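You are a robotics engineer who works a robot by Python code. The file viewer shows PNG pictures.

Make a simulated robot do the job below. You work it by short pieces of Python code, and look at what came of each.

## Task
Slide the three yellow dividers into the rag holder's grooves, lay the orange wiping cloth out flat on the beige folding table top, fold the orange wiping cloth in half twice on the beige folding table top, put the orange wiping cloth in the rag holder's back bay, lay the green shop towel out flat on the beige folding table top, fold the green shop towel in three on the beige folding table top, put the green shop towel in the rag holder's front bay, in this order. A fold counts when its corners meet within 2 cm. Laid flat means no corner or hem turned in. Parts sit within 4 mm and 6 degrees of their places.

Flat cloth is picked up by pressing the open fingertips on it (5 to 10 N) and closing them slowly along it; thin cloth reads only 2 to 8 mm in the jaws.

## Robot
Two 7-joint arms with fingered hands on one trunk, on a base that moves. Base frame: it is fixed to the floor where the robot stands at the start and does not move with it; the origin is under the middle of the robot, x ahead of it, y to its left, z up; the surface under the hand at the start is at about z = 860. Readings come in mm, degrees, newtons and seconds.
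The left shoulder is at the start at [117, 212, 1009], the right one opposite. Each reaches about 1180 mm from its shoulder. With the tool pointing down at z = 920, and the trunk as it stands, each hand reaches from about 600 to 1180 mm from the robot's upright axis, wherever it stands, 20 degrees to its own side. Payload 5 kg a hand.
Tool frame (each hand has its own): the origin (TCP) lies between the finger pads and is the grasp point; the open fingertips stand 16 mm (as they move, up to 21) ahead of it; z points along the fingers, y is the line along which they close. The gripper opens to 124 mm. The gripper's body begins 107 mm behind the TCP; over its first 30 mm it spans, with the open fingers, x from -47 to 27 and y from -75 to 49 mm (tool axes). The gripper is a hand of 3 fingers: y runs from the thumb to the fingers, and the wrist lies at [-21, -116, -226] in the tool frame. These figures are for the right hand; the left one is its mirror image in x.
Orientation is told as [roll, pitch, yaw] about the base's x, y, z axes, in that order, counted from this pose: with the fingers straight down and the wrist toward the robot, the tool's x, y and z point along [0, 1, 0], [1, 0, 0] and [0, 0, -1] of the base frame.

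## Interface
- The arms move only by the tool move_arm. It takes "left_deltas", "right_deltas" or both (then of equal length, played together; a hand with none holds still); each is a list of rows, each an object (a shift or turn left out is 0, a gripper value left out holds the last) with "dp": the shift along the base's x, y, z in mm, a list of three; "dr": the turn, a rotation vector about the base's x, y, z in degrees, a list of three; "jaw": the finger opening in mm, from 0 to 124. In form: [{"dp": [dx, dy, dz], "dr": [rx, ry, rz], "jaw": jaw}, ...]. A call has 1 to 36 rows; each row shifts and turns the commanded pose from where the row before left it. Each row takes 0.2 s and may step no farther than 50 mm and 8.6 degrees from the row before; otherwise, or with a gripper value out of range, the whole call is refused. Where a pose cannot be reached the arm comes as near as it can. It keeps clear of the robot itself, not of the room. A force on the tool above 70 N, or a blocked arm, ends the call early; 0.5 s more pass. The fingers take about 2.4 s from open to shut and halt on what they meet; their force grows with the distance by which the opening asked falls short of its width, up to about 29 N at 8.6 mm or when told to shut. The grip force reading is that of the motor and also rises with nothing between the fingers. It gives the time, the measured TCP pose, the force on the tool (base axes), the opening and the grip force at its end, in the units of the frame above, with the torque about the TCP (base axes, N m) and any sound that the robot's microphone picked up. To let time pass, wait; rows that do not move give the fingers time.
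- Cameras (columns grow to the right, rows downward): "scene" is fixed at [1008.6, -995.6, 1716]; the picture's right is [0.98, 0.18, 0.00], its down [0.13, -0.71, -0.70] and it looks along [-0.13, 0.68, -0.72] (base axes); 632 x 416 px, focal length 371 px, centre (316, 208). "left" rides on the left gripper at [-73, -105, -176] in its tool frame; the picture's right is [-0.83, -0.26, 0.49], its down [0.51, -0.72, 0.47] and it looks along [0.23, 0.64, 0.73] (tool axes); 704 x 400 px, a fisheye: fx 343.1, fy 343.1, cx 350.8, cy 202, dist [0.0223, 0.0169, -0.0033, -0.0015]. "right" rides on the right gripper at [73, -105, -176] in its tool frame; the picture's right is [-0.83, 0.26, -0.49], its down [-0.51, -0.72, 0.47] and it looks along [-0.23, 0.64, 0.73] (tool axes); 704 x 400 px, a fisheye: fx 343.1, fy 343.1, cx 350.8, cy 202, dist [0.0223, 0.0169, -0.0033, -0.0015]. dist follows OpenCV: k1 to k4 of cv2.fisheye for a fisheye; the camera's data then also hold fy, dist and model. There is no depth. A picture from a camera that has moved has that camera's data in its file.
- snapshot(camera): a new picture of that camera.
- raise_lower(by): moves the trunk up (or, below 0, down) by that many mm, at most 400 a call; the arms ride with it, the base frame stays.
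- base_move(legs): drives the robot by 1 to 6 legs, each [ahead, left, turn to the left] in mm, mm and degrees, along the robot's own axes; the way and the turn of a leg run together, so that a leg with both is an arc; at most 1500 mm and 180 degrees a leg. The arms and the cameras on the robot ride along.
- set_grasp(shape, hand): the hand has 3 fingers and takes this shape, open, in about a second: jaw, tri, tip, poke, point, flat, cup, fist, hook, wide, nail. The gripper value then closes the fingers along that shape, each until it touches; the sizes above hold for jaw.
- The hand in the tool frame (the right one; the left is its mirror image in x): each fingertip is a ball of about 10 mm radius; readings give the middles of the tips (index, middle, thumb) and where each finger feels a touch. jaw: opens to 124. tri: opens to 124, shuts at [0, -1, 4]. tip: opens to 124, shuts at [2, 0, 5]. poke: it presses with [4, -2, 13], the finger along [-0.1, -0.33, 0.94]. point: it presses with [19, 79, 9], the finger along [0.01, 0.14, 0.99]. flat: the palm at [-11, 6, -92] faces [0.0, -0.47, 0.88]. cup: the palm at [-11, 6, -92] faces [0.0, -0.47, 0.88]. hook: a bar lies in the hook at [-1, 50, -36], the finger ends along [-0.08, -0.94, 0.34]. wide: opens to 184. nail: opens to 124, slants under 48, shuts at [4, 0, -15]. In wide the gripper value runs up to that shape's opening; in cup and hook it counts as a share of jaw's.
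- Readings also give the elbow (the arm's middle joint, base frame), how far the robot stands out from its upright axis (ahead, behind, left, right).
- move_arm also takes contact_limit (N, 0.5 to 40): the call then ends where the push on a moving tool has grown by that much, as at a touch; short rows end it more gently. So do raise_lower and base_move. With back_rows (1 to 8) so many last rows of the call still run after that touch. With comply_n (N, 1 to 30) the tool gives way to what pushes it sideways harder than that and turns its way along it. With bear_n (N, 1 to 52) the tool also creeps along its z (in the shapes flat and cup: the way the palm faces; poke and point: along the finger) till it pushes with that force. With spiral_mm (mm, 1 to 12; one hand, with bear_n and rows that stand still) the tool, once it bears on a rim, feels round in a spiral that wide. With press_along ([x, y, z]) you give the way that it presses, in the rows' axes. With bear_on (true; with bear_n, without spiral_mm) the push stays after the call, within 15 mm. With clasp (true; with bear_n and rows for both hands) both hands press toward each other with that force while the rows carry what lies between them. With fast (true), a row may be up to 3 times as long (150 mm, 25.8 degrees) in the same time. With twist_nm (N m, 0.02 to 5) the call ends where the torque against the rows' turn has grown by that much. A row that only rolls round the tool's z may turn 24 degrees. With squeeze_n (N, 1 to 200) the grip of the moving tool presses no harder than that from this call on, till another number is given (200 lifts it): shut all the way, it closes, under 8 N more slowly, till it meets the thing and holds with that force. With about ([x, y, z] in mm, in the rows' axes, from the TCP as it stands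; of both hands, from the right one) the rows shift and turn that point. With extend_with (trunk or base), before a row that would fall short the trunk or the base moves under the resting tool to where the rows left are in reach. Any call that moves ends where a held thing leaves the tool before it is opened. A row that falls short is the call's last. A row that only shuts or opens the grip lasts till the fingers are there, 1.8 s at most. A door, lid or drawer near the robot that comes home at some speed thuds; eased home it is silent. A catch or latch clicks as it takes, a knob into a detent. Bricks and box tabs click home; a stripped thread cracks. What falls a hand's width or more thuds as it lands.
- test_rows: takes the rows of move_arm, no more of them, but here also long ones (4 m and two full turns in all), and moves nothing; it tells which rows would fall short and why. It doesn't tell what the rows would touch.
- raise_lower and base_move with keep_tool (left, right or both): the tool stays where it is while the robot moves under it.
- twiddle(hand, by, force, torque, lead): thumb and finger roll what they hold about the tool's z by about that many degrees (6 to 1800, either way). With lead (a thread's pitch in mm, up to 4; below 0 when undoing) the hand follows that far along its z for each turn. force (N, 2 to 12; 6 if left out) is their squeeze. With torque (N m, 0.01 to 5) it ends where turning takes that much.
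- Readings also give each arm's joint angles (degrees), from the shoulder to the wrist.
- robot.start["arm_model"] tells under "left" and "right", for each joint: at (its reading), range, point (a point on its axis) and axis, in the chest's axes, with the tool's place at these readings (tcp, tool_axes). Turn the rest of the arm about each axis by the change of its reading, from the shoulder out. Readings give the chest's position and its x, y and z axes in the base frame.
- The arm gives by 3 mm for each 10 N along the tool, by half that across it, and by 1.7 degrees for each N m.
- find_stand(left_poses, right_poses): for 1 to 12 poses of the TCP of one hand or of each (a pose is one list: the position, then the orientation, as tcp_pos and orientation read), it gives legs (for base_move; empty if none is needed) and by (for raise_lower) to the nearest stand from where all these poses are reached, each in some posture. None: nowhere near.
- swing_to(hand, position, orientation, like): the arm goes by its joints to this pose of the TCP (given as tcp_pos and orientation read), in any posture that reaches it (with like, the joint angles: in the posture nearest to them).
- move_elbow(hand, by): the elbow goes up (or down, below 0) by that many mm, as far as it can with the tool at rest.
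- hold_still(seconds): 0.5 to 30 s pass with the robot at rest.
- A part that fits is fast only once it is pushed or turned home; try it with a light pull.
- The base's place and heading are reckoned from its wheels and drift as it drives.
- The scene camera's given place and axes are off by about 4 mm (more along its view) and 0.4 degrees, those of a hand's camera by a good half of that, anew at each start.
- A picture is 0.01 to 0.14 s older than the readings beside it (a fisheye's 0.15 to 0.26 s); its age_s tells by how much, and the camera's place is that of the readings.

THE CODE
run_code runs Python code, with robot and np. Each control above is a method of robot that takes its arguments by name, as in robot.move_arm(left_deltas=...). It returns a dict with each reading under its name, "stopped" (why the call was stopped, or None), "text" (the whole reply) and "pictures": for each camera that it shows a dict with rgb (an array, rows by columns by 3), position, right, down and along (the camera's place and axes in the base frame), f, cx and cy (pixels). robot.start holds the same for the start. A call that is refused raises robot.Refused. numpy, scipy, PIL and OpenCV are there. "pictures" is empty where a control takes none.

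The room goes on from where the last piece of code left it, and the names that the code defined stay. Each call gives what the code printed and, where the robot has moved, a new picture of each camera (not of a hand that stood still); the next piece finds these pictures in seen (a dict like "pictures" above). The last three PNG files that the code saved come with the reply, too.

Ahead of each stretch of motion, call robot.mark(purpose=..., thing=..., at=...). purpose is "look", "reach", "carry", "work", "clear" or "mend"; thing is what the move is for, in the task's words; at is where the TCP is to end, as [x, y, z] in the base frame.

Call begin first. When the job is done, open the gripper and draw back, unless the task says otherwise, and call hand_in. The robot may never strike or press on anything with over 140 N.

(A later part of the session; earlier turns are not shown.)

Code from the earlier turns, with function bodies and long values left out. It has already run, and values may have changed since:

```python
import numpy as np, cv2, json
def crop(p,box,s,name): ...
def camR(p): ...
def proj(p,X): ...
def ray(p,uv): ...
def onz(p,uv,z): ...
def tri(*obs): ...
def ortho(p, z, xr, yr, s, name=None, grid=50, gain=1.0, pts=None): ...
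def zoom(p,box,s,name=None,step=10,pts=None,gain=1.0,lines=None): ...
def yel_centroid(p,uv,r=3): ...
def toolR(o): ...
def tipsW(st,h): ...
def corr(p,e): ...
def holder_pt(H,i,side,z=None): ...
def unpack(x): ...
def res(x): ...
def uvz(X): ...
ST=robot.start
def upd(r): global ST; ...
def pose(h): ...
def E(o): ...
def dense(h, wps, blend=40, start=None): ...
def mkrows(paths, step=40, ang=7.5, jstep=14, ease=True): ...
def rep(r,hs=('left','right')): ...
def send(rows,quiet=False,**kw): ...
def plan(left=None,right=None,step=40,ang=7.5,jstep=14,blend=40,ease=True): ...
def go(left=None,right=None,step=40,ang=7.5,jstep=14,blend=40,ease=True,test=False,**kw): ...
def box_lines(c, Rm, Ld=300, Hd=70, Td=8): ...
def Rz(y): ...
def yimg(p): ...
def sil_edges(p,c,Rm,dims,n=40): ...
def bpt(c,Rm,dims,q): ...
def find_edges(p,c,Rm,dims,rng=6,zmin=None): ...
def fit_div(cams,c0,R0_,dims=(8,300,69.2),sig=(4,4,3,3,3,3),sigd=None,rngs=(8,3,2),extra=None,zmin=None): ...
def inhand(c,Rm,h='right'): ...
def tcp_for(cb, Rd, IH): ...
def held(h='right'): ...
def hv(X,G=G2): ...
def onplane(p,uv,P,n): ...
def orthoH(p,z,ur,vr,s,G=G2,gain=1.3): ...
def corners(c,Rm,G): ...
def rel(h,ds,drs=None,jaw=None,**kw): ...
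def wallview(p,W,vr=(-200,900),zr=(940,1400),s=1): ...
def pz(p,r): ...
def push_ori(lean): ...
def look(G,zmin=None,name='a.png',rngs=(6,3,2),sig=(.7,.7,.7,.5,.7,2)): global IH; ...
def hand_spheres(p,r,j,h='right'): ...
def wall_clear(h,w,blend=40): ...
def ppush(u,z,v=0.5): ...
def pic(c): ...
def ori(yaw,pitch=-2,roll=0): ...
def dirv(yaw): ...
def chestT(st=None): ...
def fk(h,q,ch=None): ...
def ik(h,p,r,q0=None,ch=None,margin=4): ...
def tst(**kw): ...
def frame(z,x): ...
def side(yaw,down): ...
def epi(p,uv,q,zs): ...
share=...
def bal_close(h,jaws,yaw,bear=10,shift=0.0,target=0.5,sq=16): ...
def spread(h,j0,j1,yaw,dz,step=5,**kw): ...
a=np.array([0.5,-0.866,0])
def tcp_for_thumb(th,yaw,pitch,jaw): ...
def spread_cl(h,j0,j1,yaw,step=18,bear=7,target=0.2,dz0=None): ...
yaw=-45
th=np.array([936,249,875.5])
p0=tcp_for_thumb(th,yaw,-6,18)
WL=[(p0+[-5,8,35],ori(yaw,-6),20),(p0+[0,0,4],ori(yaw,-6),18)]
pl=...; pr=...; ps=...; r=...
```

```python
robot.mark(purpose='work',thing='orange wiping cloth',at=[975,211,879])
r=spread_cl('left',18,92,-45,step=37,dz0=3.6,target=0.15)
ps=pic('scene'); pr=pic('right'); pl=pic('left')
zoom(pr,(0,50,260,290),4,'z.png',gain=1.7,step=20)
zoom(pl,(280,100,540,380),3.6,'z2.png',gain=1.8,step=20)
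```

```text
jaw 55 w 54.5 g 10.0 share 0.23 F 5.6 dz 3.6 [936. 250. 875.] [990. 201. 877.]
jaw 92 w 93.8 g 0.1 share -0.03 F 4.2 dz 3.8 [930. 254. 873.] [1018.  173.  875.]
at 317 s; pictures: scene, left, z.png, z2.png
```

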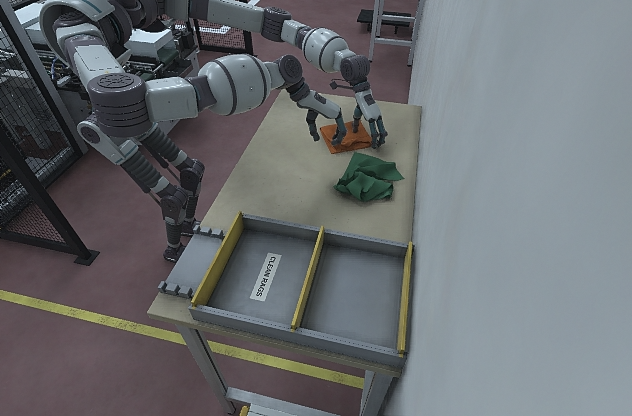

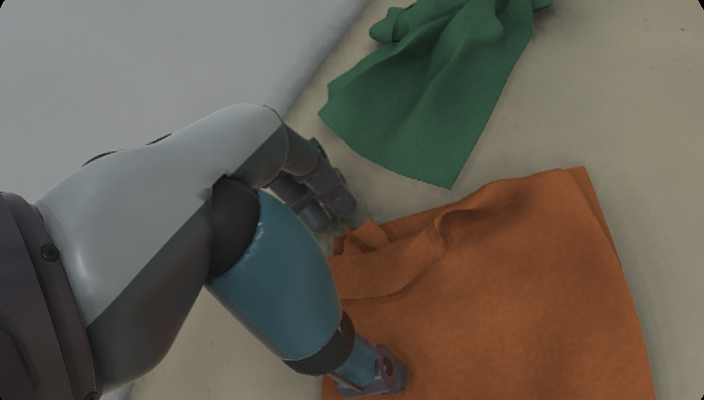

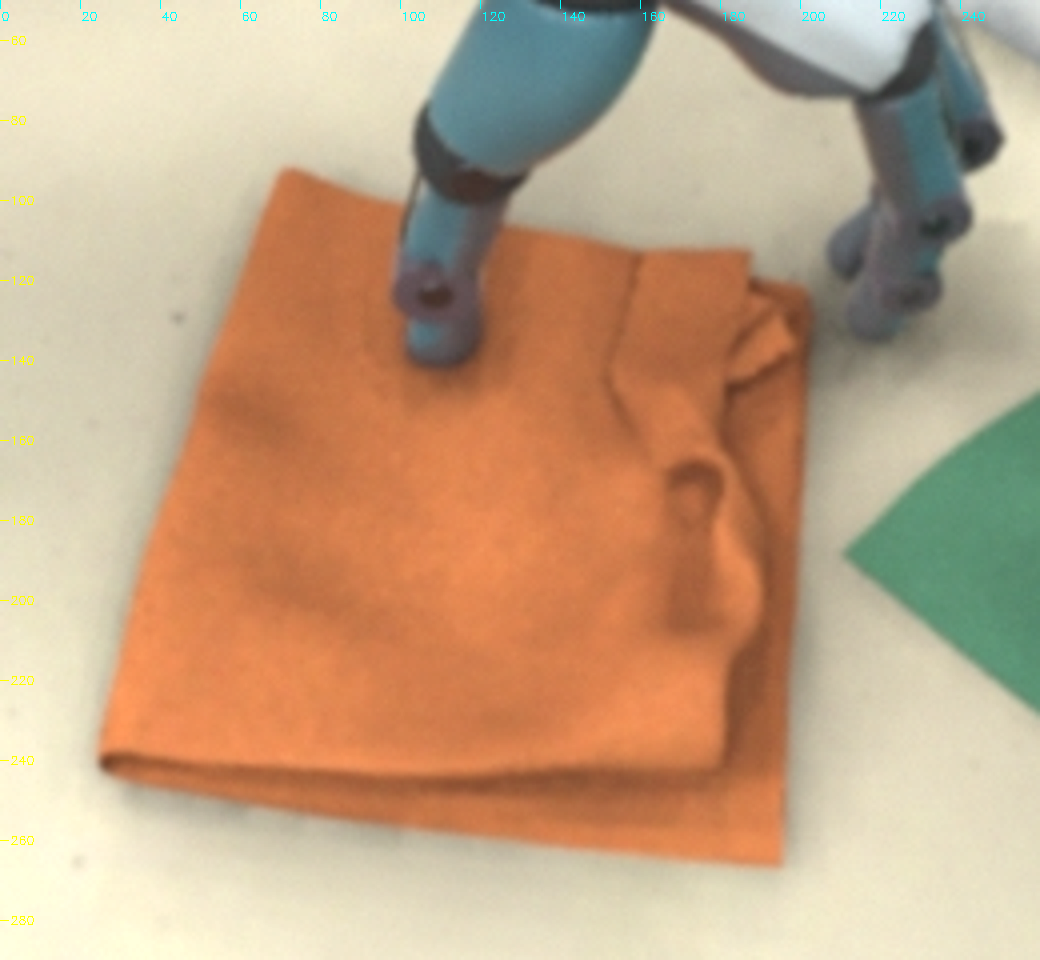

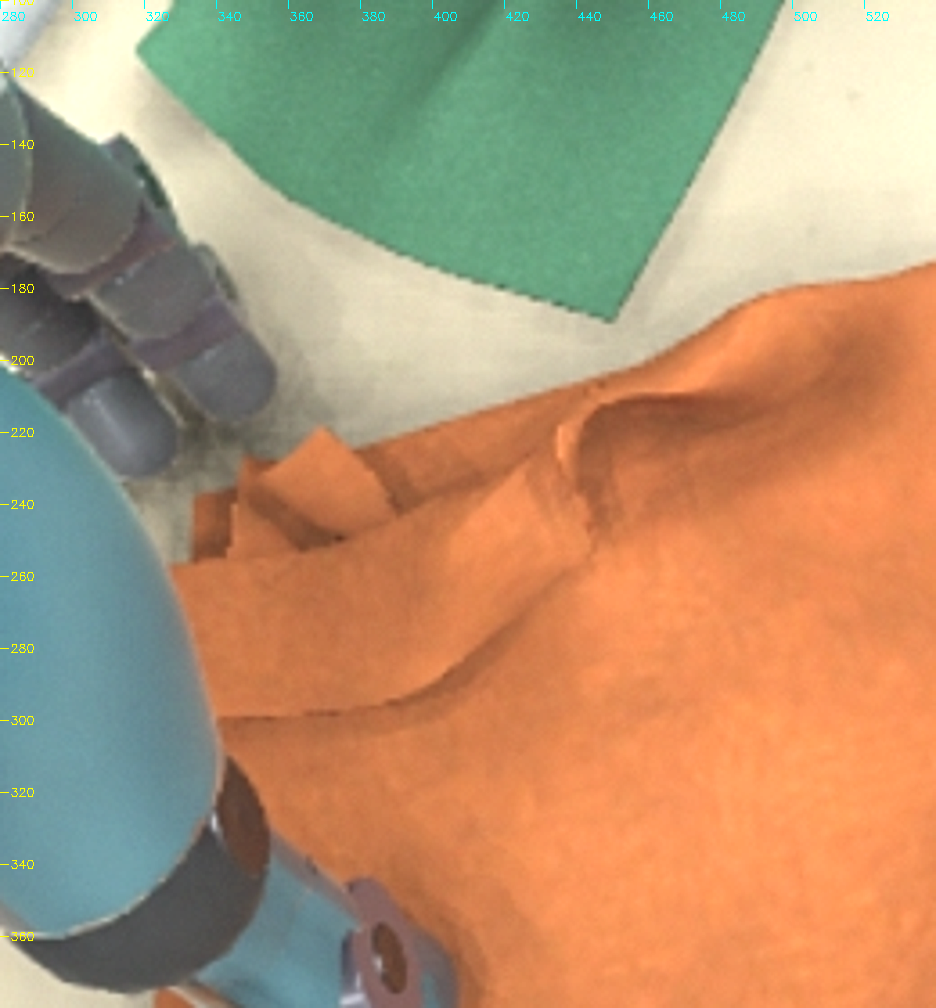

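```python
zoom(pr,(140,100,220,220),9,'z.png',gain=1.7,step=10)
zoom(pl,(320,170,520,310),5.5,'z2.png',gain=1.8,step=10)
zoom(ps,(335,125,380,155),24,'z3.png',gain=1.5,step=5)
```

```text
at 317 s; pictures: z.png, z2.png, z3.png
```

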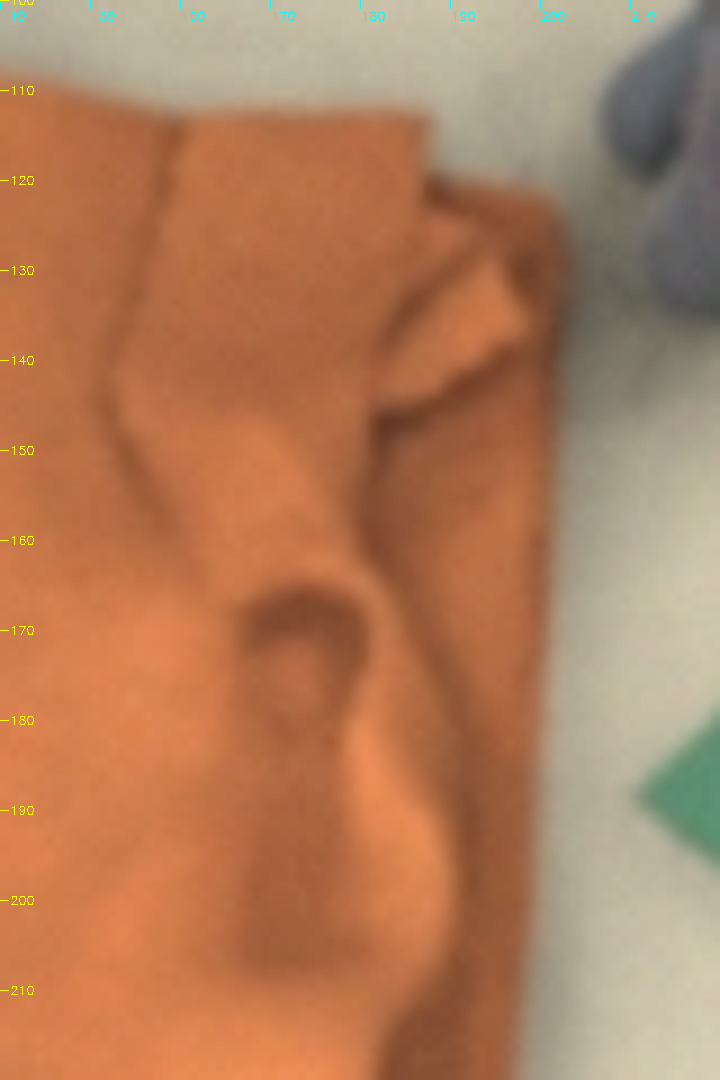

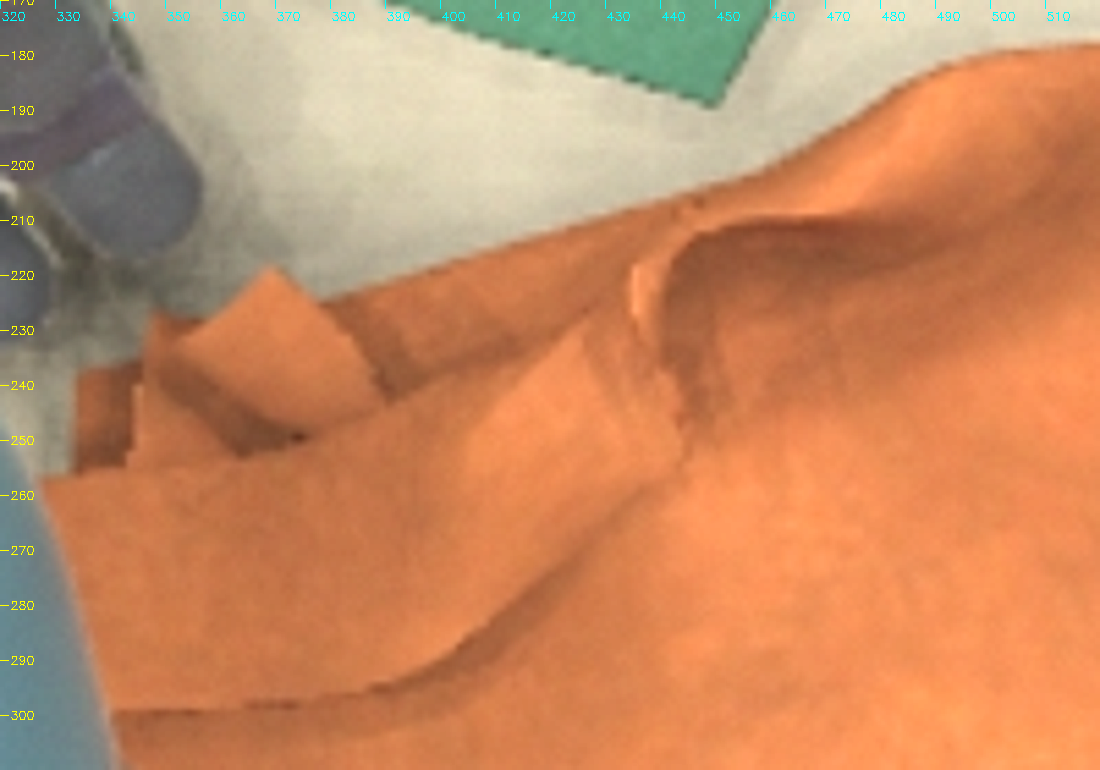

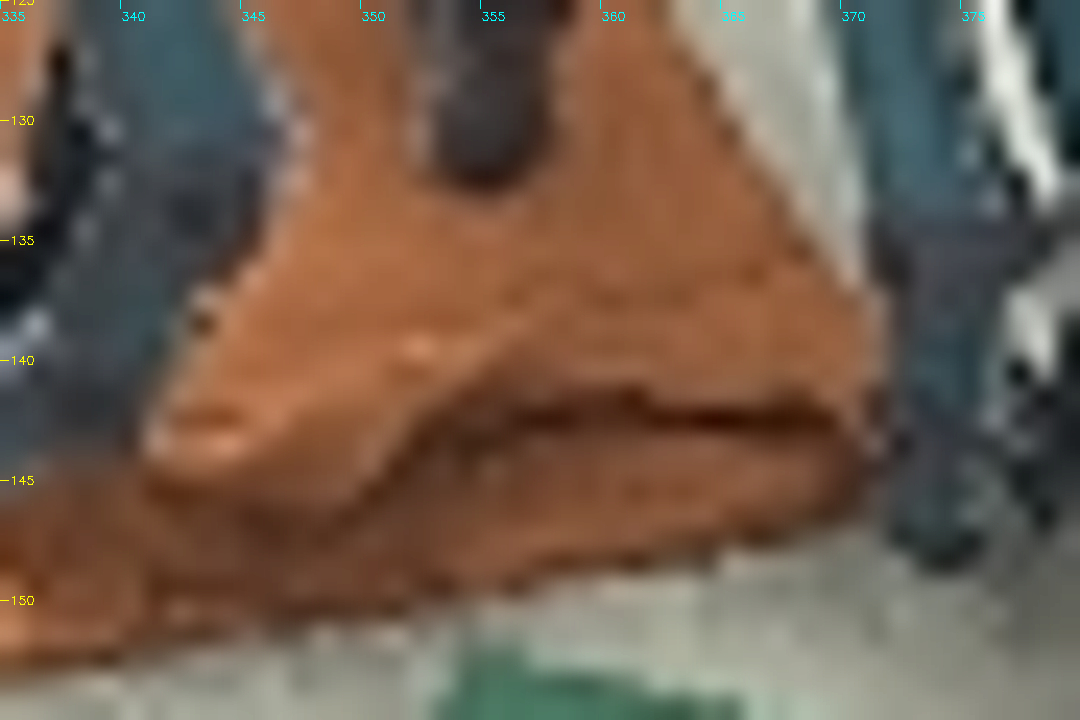

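```python
print('D corner',tri((pr,(188,113)),(ps,(371.3,141))))
print('A tip',tri((pr,(198.5,136.5)),(pl,(369.5,218.5))), tri((pr,(194,128)),(pl,(352,233))))
print('lower corner',tri((pr,(202,122)),(pl,(334,237))))
print('arch',tri((pr,(175,165)),(pl,(438,226))))
print('crest',tri((pr,(153,143)),(pl,(392,295))))
for z in (870,875,880,885): print(z,'hem R',[onz(pr,uv,z)[:2].round(0) for uv in ((188,113),(183,135),(180,155))],'L',[onz(pl,uv,z)[:2].round(0) for uv in ((328,257),(365,252),(410,236))])
ortho(pl,876,(800,1040),(90,330),4.2,'o.png',gain=1.6,grid=20,pts=tipsW(ST,'left'))
ortho(pr,876,(800,1040),(90,330),4.2,'o2.png',gain=1.6,grid=20)
```

```text
D corner (array([998.79, 201.46, 874.33]), [4.1, 1.3])
A tip (array([977.91, 173.99, 880.48]), [0.2, 0.4]) (array([987.45, 185.58, 877.91]), [0.5, 0.9])
lower corner (array([1012.25,  187.95,  864.82]), [0.2, 0.3])
arch (array([928.46, 171.55, 884.88]), [0.7, 1.3])
crest (array([948.93, 213.08, 866.52]), [0.3, 0.5])
870 hem R [array([1008.,  207.]), array([976., 192.]), array([951., 179.])] L [array([1005.,  204.]), array([978., 193.]), array([952., 175.])]
875 hem R [array([1004.,  205.]), array([973., 190.]), array([948., 178.])] L [array([1000.,  205.]), array([974., 194.]), array([949., 177.])]
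880 hem R [array([999., 203.]), array([969., 189.]), array([944., 176.])] L [array([996., 206.]), array([971., 196.]), array([946., 179.])]
885 hem R [array([995., 201.]), array([965., 187.]), array([941., 174.])] L [array([992., 207.]), array([967., 197.]), array([943., 181.])]
at 317 s; pictures: o.png, o2.png
```

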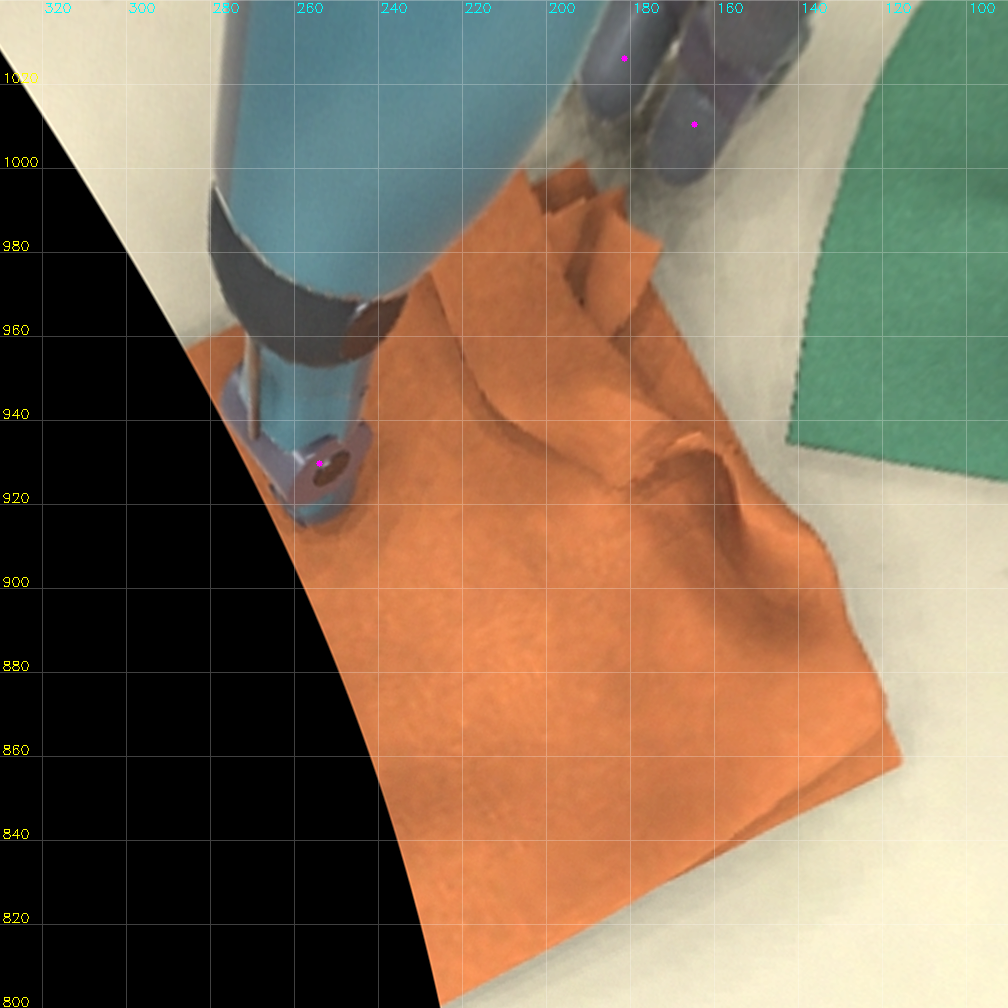

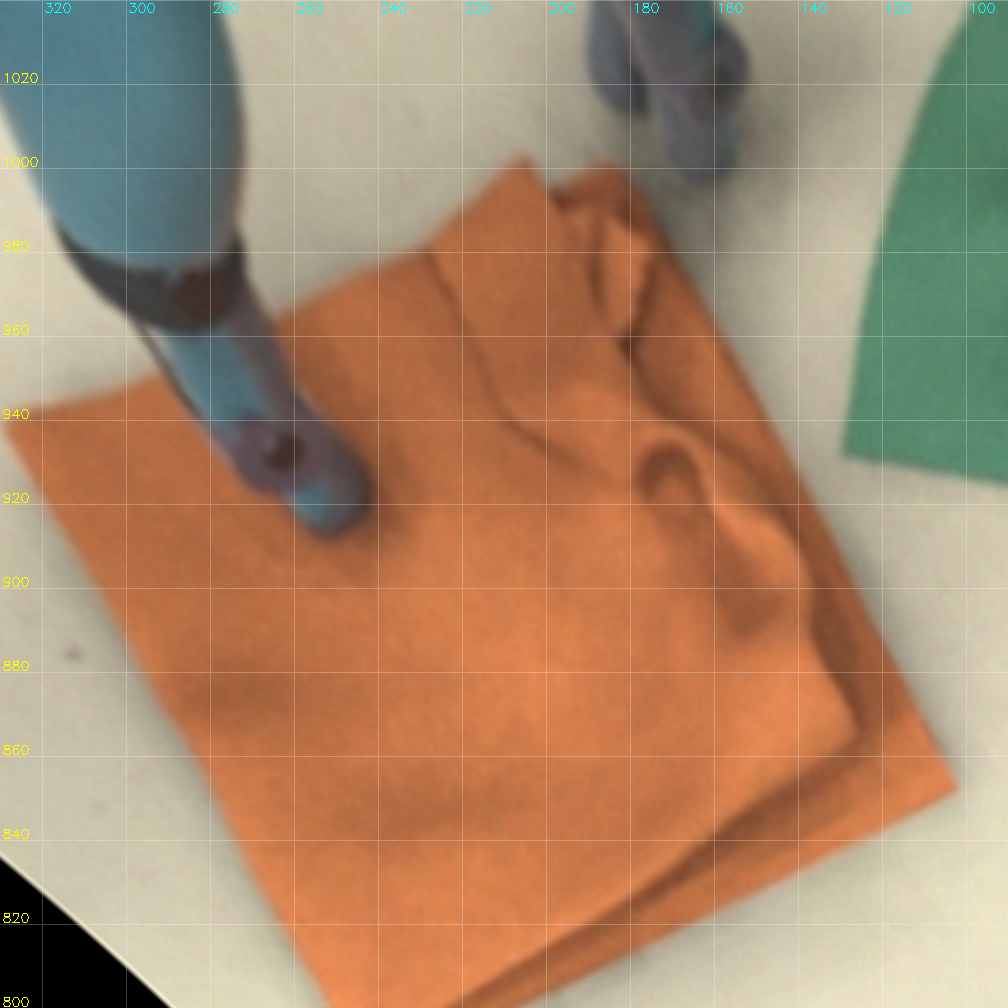

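```python
zoom(pr,(10,80,110,260),5.5,'z.png',gain=1.7,step=10)
zoom(ps,(315,115,380,158),16,'z3.png',gain=1.5,step=5)
Ff=tri((pr,(72,92)),(ps,(359.6,121.3))); print('F2 far',Ff)
for z in (864,868,872): print(z,'F2far',onz(pr,(71,93),z),'F2near',onz(pr,(24,241),z),'nr',onz(pr,(196,266.5),861.5),'fr',onz(pr,(202,122),864))
```

```text
F2 far (array([939.51, 327.7 , 872.79]), [2.8, 0.8])
864 F2far [946.62 338.22 864.  ] F2near [787.83 250.   864.  ] nr [857.93 102.5  861.5 ] fr [1012.74  188.19  864.  ]
868 F2far [943.92 334.88 868.  ] F2near [787.21 247.81 868.  ] nr [857.93 102.5  861.5 ] fr [1012.74  188.19  864.  ]
872 F2far [941.22 331.54 872.  ] F2near [786.58 245.62 872.  ] nr [857.93 102.5  861.5 ] fr [1012.74  188.19  864.  ]
at 317 s; pictures: z.png, z3.png
```

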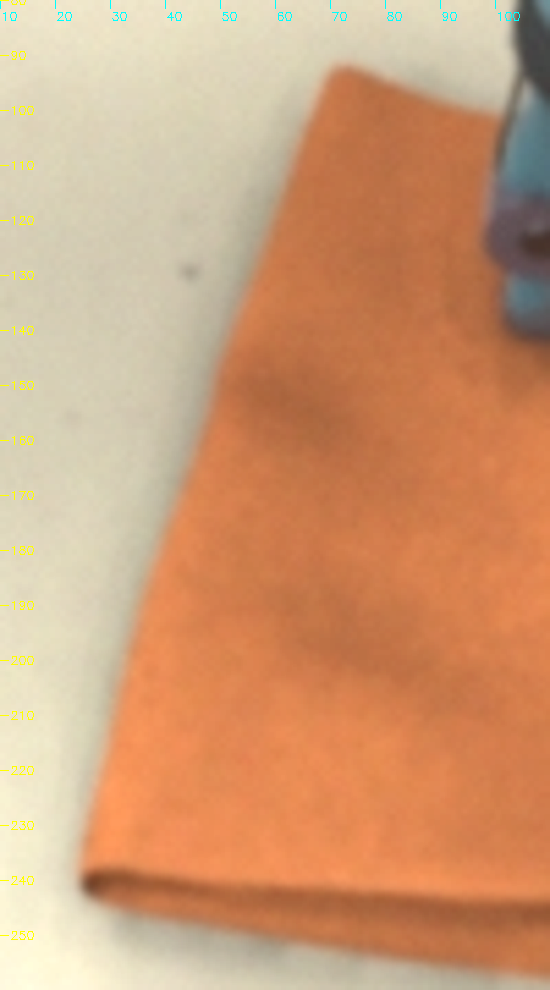

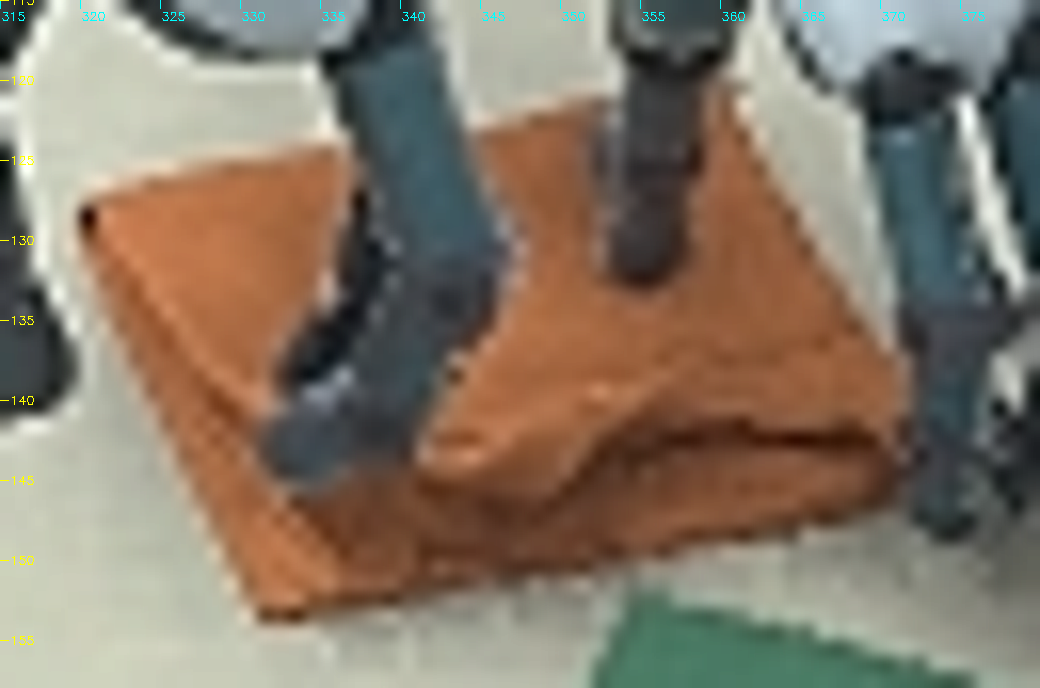

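```python
yaw=-55; th=np.array([979,181,876.])
p0=tcp_for_thumb(th,yaw,-14,8)
pl0=pose('left')[0]
WL=[(pl0+[0,0,28],ori(-46,-5),70),(p0+[-4,6,36],ori(yaw,-14),14),(p0+[0,0,8],ori(yaw,-14),8)]
WR=[([850,70,975],ori(8,-2),20),([872,136,920],ori(20,-2),10),([876,142,890],ori(20,-2),10)]
r=tst(left=WL+[(p0+[30,10,0],ori(yaw,-14),8)],right=WR+[([876,142,880],ori(20,-2),10)],step=25,blend=12); print(r['text'])
```

```text
11 rows: every row is in reach
every row is in reach
left fingertips at the last pose, as now bent (base frame): [[1042.0, 131.0, 890.0], [1062.0, 145.0, 890.0], [980.0, 232.0, 864.0]]
right fingertips at the last pose, as now bent (base frame): [[902.0, 158.0, 875.0], [911.0, 136.0, 875.0], [849.0, 130.0, 874.0]]
at 317 s; pictures: scene
```

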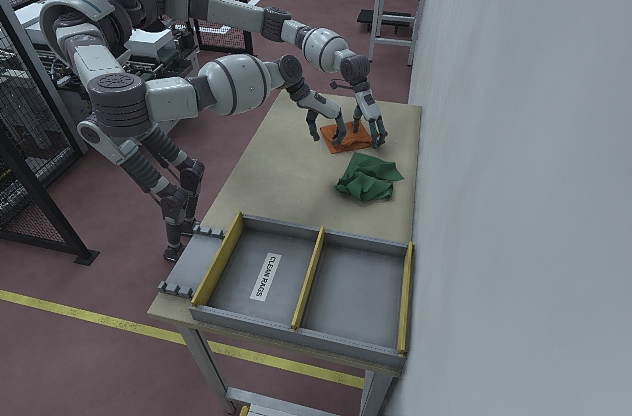

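```python
import inspect
print(WL); print(WR); print(p0)
print(pose('left'), pose('right'))
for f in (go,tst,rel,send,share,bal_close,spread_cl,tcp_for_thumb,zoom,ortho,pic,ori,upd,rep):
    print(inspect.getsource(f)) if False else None
ps=pic('scene'); pr=pic('right'); pl=pic('left')
ortho(ps,866,(740,1160),(-140,400),2.0,'a.png',grid=50)
zoom(pr,(0,50,260,290),4,'b.png')
from PIL import Image
Image.fromarray(ps['rgb']).resize((1264,832)).save('c.png')
```

```text
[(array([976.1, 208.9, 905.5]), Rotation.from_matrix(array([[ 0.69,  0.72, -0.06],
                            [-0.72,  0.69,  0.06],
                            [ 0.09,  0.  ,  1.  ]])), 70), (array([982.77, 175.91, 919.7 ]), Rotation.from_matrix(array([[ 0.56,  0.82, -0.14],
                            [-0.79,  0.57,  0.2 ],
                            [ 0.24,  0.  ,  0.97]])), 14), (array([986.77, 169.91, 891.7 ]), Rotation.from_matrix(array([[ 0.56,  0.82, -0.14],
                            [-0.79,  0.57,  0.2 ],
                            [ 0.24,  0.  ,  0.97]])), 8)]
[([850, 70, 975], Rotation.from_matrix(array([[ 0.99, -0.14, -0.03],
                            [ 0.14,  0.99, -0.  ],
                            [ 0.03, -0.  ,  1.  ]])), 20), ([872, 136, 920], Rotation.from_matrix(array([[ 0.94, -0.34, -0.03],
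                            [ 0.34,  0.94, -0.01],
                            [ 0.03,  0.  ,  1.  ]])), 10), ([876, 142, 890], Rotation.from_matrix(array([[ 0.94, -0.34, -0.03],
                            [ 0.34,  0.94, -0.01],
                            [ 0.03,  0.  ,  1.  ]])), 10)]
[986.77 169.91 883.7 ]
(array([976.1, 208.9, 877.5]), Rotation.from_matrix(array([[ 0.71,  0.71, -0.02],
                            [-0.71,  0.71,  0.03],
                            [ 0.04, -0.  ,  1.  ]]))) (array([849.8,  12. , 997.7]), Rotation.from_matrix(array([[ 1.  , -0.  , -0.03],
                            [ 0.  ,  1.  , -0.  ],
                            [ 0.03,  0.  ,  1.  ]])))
at 317 s; pictures: a.png, b.png, c.png
```

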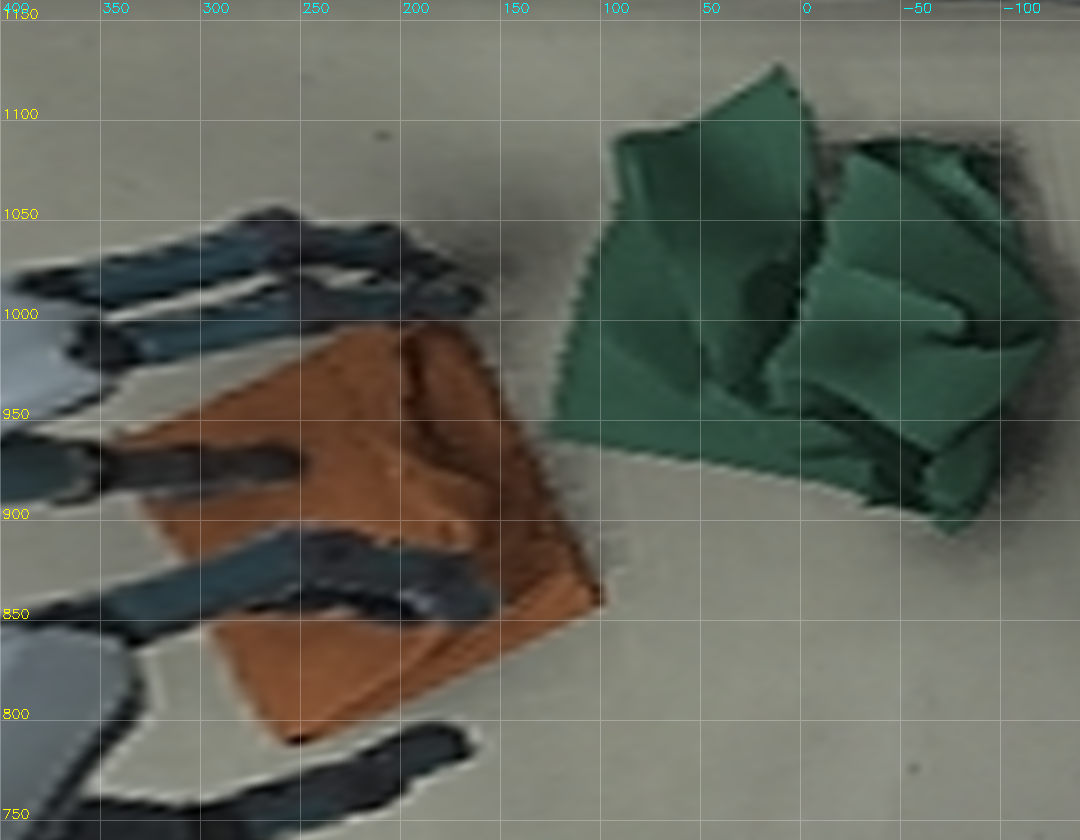

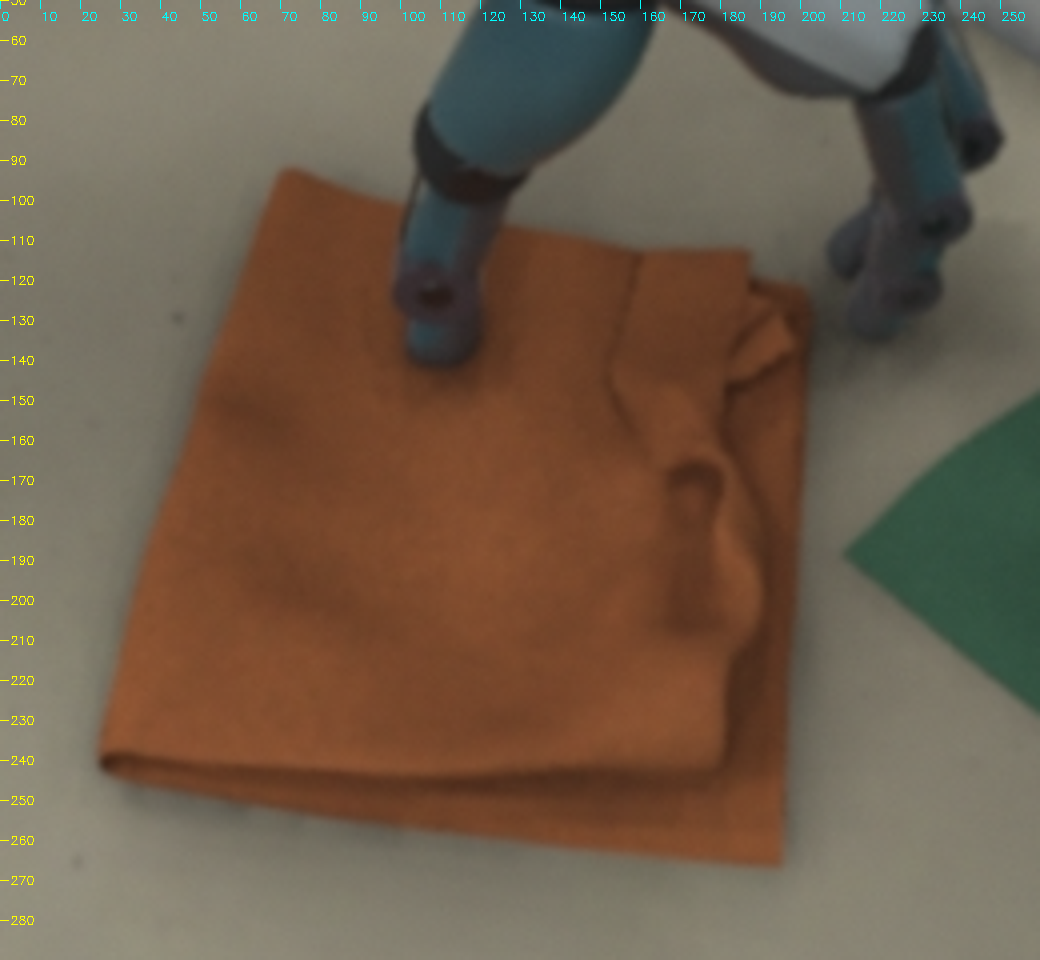

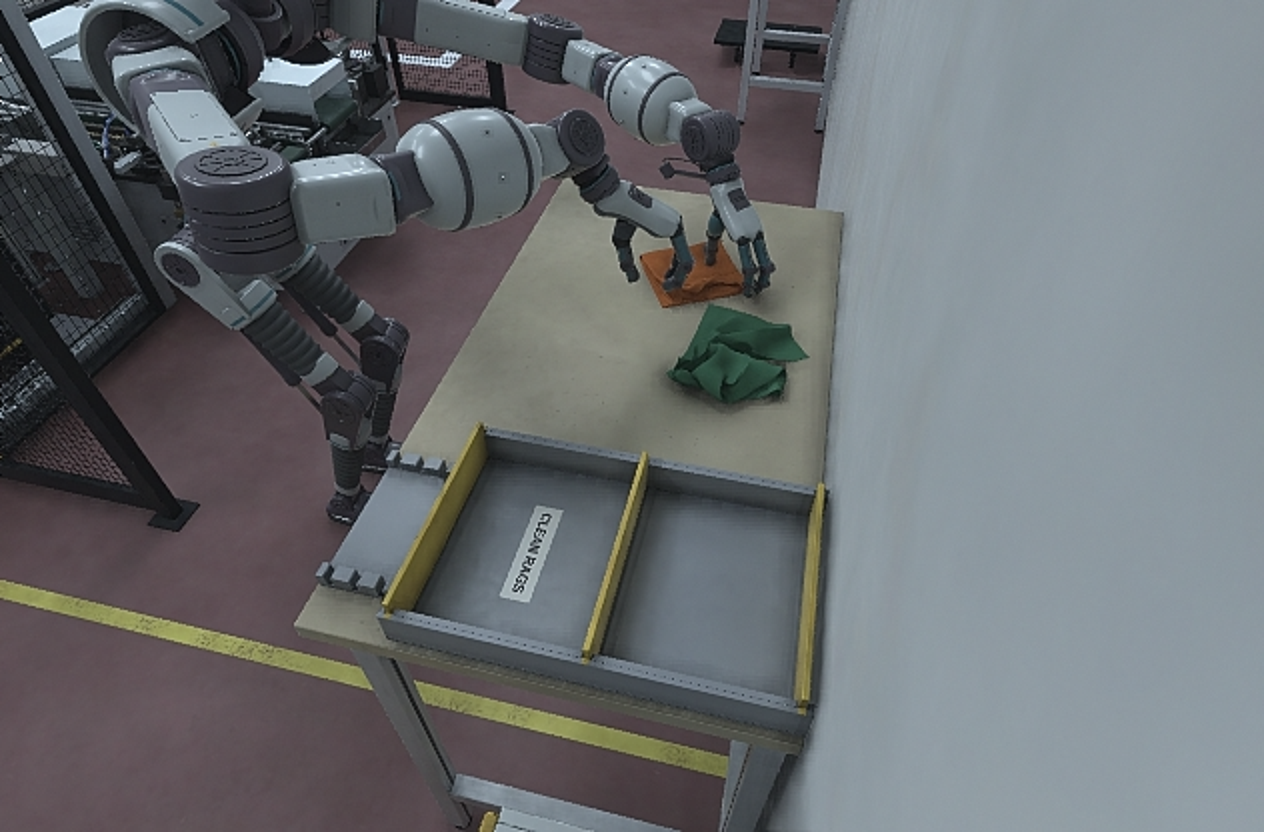

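```python
robot.mark(purpose='mend',thing='orange wiping cloth',at=[987,170,884])
r=go(left=WL,right=WR,step=25,blend=12)
print(tipsW(ST,'left')); print(tipsW(ST,'right'))
pr=pic('right'); pl=pic('left'); ps=pic('scene')
Image.fromarray(pr['rgb']).resize((1408,800)).save('a.png')
Image.fromarray(pl['rgb']).resize((1408,800)).save('b.png')
```

```text
left [986.8, 171.3, 889.0] [0.3, -13.9, -55.0] F [-1.3, 0.5, 0.3] T [0.0, 0.04, 0.01] w 8.7 g 0.0
right [878.3, 139.6, 888.7] [-0.2, -2.1, 19.9] F [0.3, -0.1, 0.6] T [0.01, 0.0, -0.02] w 7.3 g 2.9
  | left joints allow a turn about the tool's z of: [50.0, -100.0] / right joints allow a turn about the tool's z of: [70.0, -20.0]
[[ 985.93  157.59  887.28]
 [1006.05  170.86  887.48]
 [ 981.52  176.93  886.17]]
[[883.08 150.15 886.57]
 [893.28 128.95 884.63]
 [869.36 137.42 886.96]]
at 320 s; pictures: scene, right, left, a.png, b.png
```

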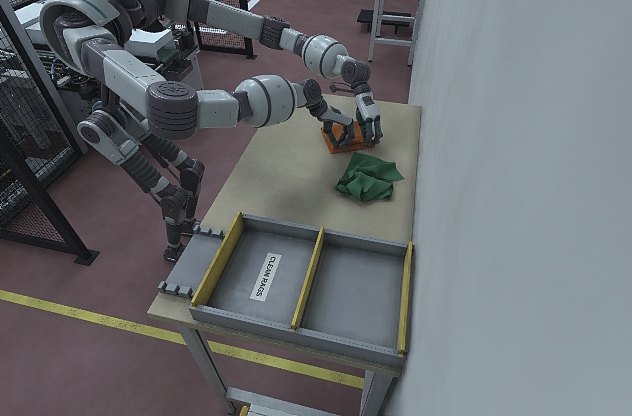

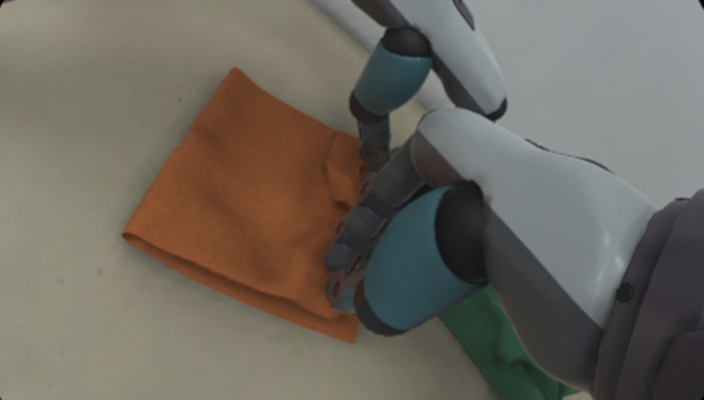

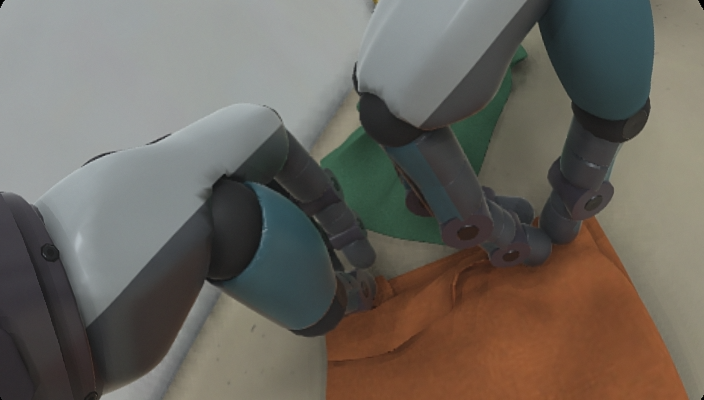

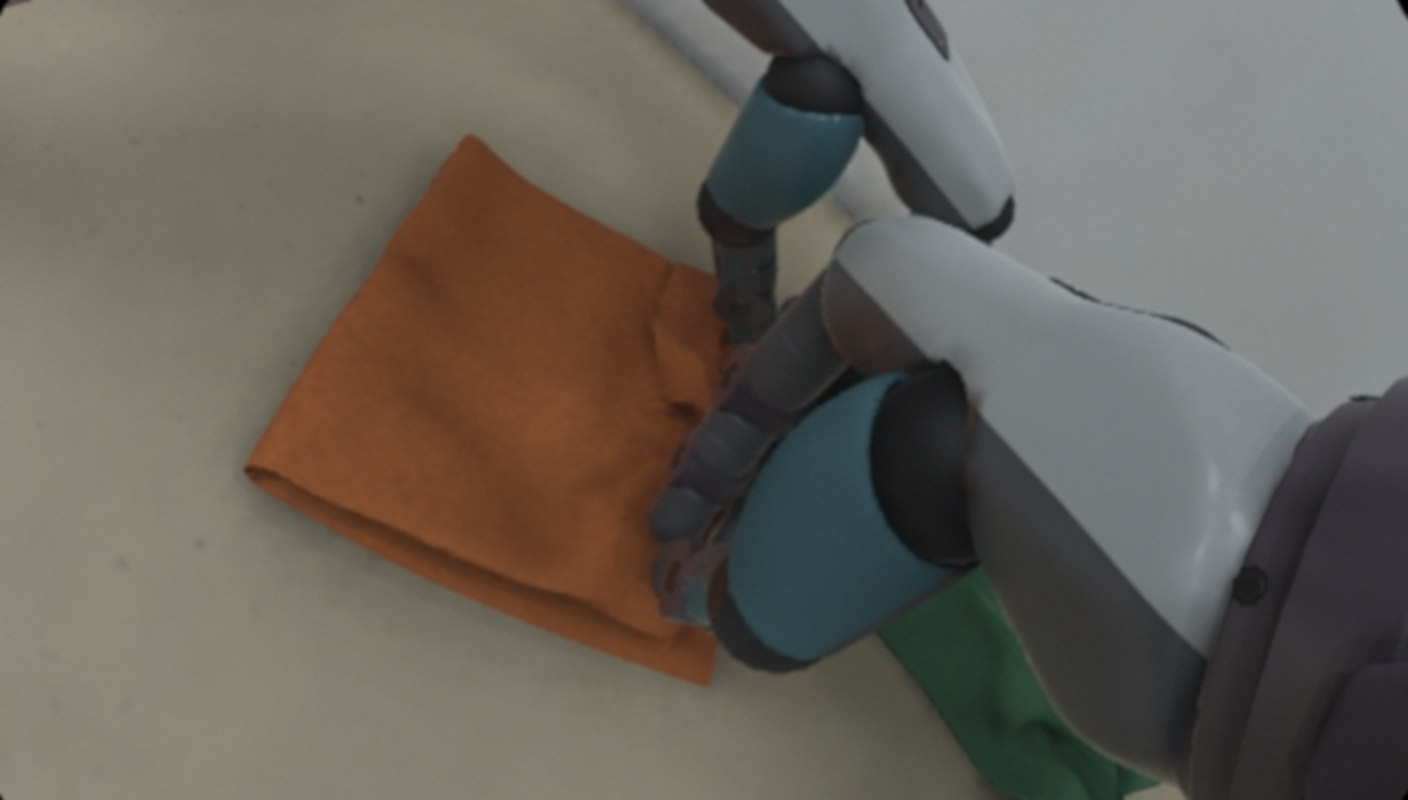

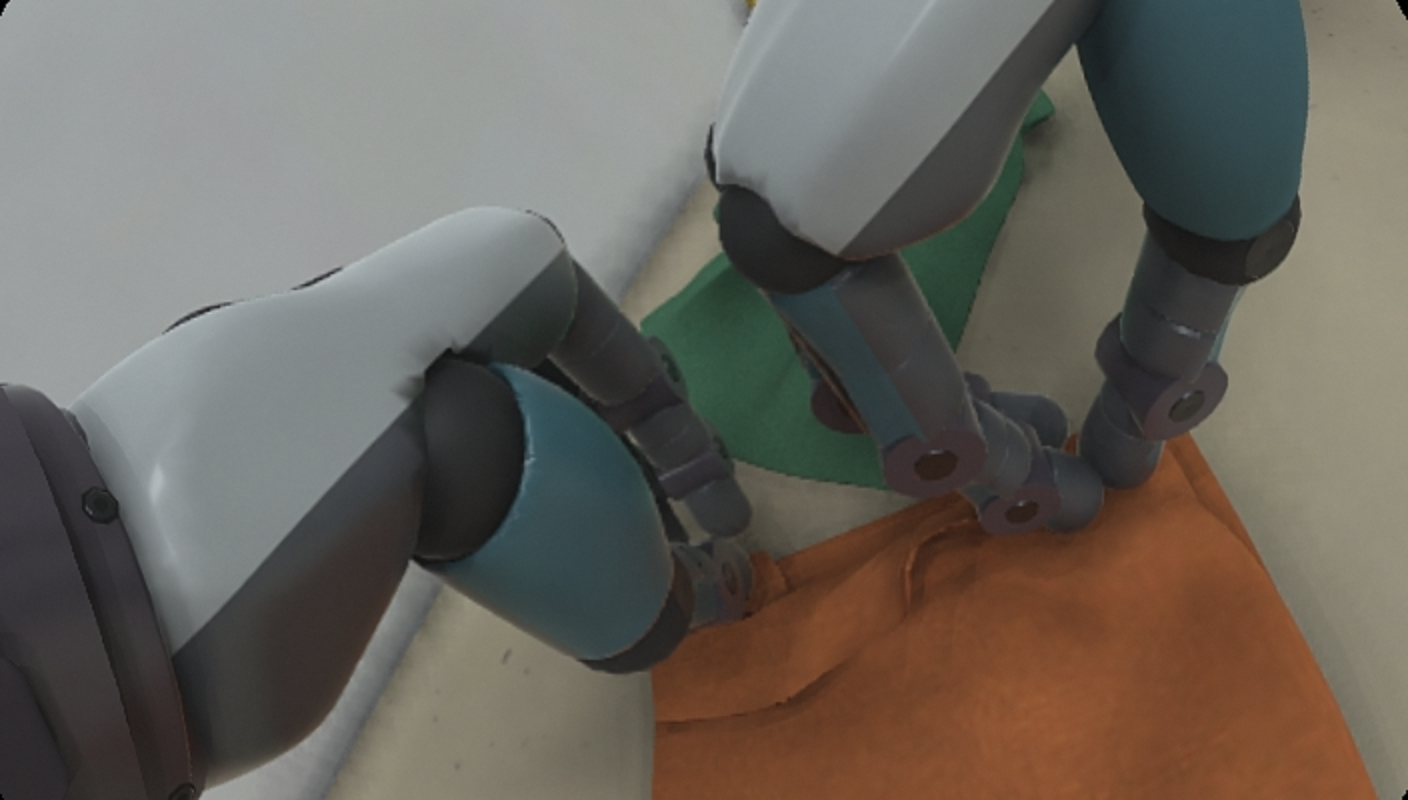

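```python
r=robot.move_arm(right_deltas=[{'dp':[0,0,-5]},{'dp':[0,0,0]}],bear_n=5,bear_on=True); upd(r); rep(r)
r=robot.move_arm(left_deltas=[{'dp':[-1,1,-4]},{'dp':[0,0,0]},{'dp':[0,0,0]}],bear_n=3); upd(r); rep(r)
print(tipsW(ST,'left')); print(tipsW(ST,'right'))
print(r['text'])
pl=pic('left')
zoom(pl,(280,200,520,400),4,'b.png')
```

```text
left [986.9, 171.1, 889.1] [0.3, -13.9, -55.0] F [0.9, -0.2, 0.0] T [-0.01, 0.0, 0.01] w 7.0 g 0.1
right [877.1, 140.1, 880.7] [-0.2, -2.1, 19.9] F [0.5, -0.4, 2.4] T [-0.03, 0.01, -0.01] w 4.5 g 0.6
  | right joints allow a turn about the tool's z of: [70.0, -20.0]
left [986.4, 172.8, 882.5] [0.3, -13.9, -55.0] F [0.0, -0.3, 2.2] T [0.02, 0.0, -0.02] w 8.5 g 0.1
right [877.3, 140.8, 879.7] [-0.2, -2.2, 19.9] F [0.4, 0.1, 4.6] T [0.0, 0.01, -0.03] w 4.5 g 0.4
  | left joints allow a turn about the tool's z of: [40.0, -100.0]
[[ 988.06  157.22  881.22]
 [1007.37  170.96  880.68]
 [ 978.43  182.99  875.59]]
[[882.51 152.99 876.11]
 [891.9  128.63 875.02]
 [864.72 135.92 876.68]]
clock: 321.6
left_tcp_pos: [986.4, 172.8, 882.5]
left_orientation: [0.3, -13.9, -55.0]
left_force: [0.0, -0.3, 2.2]
left_mean force: [-0.19, 0.04, 1.61]
left_ft_torque: [0.02, 0.0, -0.02]
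left_width: 8.5
left_grasp_force: 0.1
left_shape: jaw
left_fingertips: [[-7.6, 13.0, 4.5], [16.1, 12.7, 5.1], [-0.7, -14.2, 3.6]]
left_joint angles: [93.0, 20.6, -71.4, 60.6, 88.5, -41.2, -28.7]
left_elbow: [532.4, 556.6, 1099.1]
right_tcp_pos: [877.3, 140.8, 879.7]
right_orientation: [-0.2, -2.2, 19.9]
right_force: [0.4, 0.1, 4.6]
right_mean force: [0.09, -0.17, 4.18]
right_still pressing with: 5
right_ft_torque: [0.0, 0.01, -0.03]
right_width: 4.5
right_grasp_force: 0.4
right_shape: jaw
right_fingertips: [[9.7, 8.9, 3.9], [-16.4, 9.4, 5.1], [-0.3, -13.6, 2.5]]
right_joint angles: [109.7, 36.9, -101.7, 93.2, -127.4, 47.4, -126.0]
right_elbow: [512.4, -259.8, 1214.2]
left joints allow a turn about the tool's z of: [40.0, -100.0]
trunk travel left (down, up): [-454.0, 110.0]
robot x, y, heading: [36.8, 205.2, 0.4]
stands out: [1001.0, 260.0, 441.0, 558.0]
chest position: [87.9, 205.6, 1271.7]
chest axes: [[0.9049, 0.006, -0.4257], [-0.0067, 1.0, -0.0001], [0.4256, 0.0029, 0.9049]]
at 322 s; pictures: scene, right, left, b.png
```

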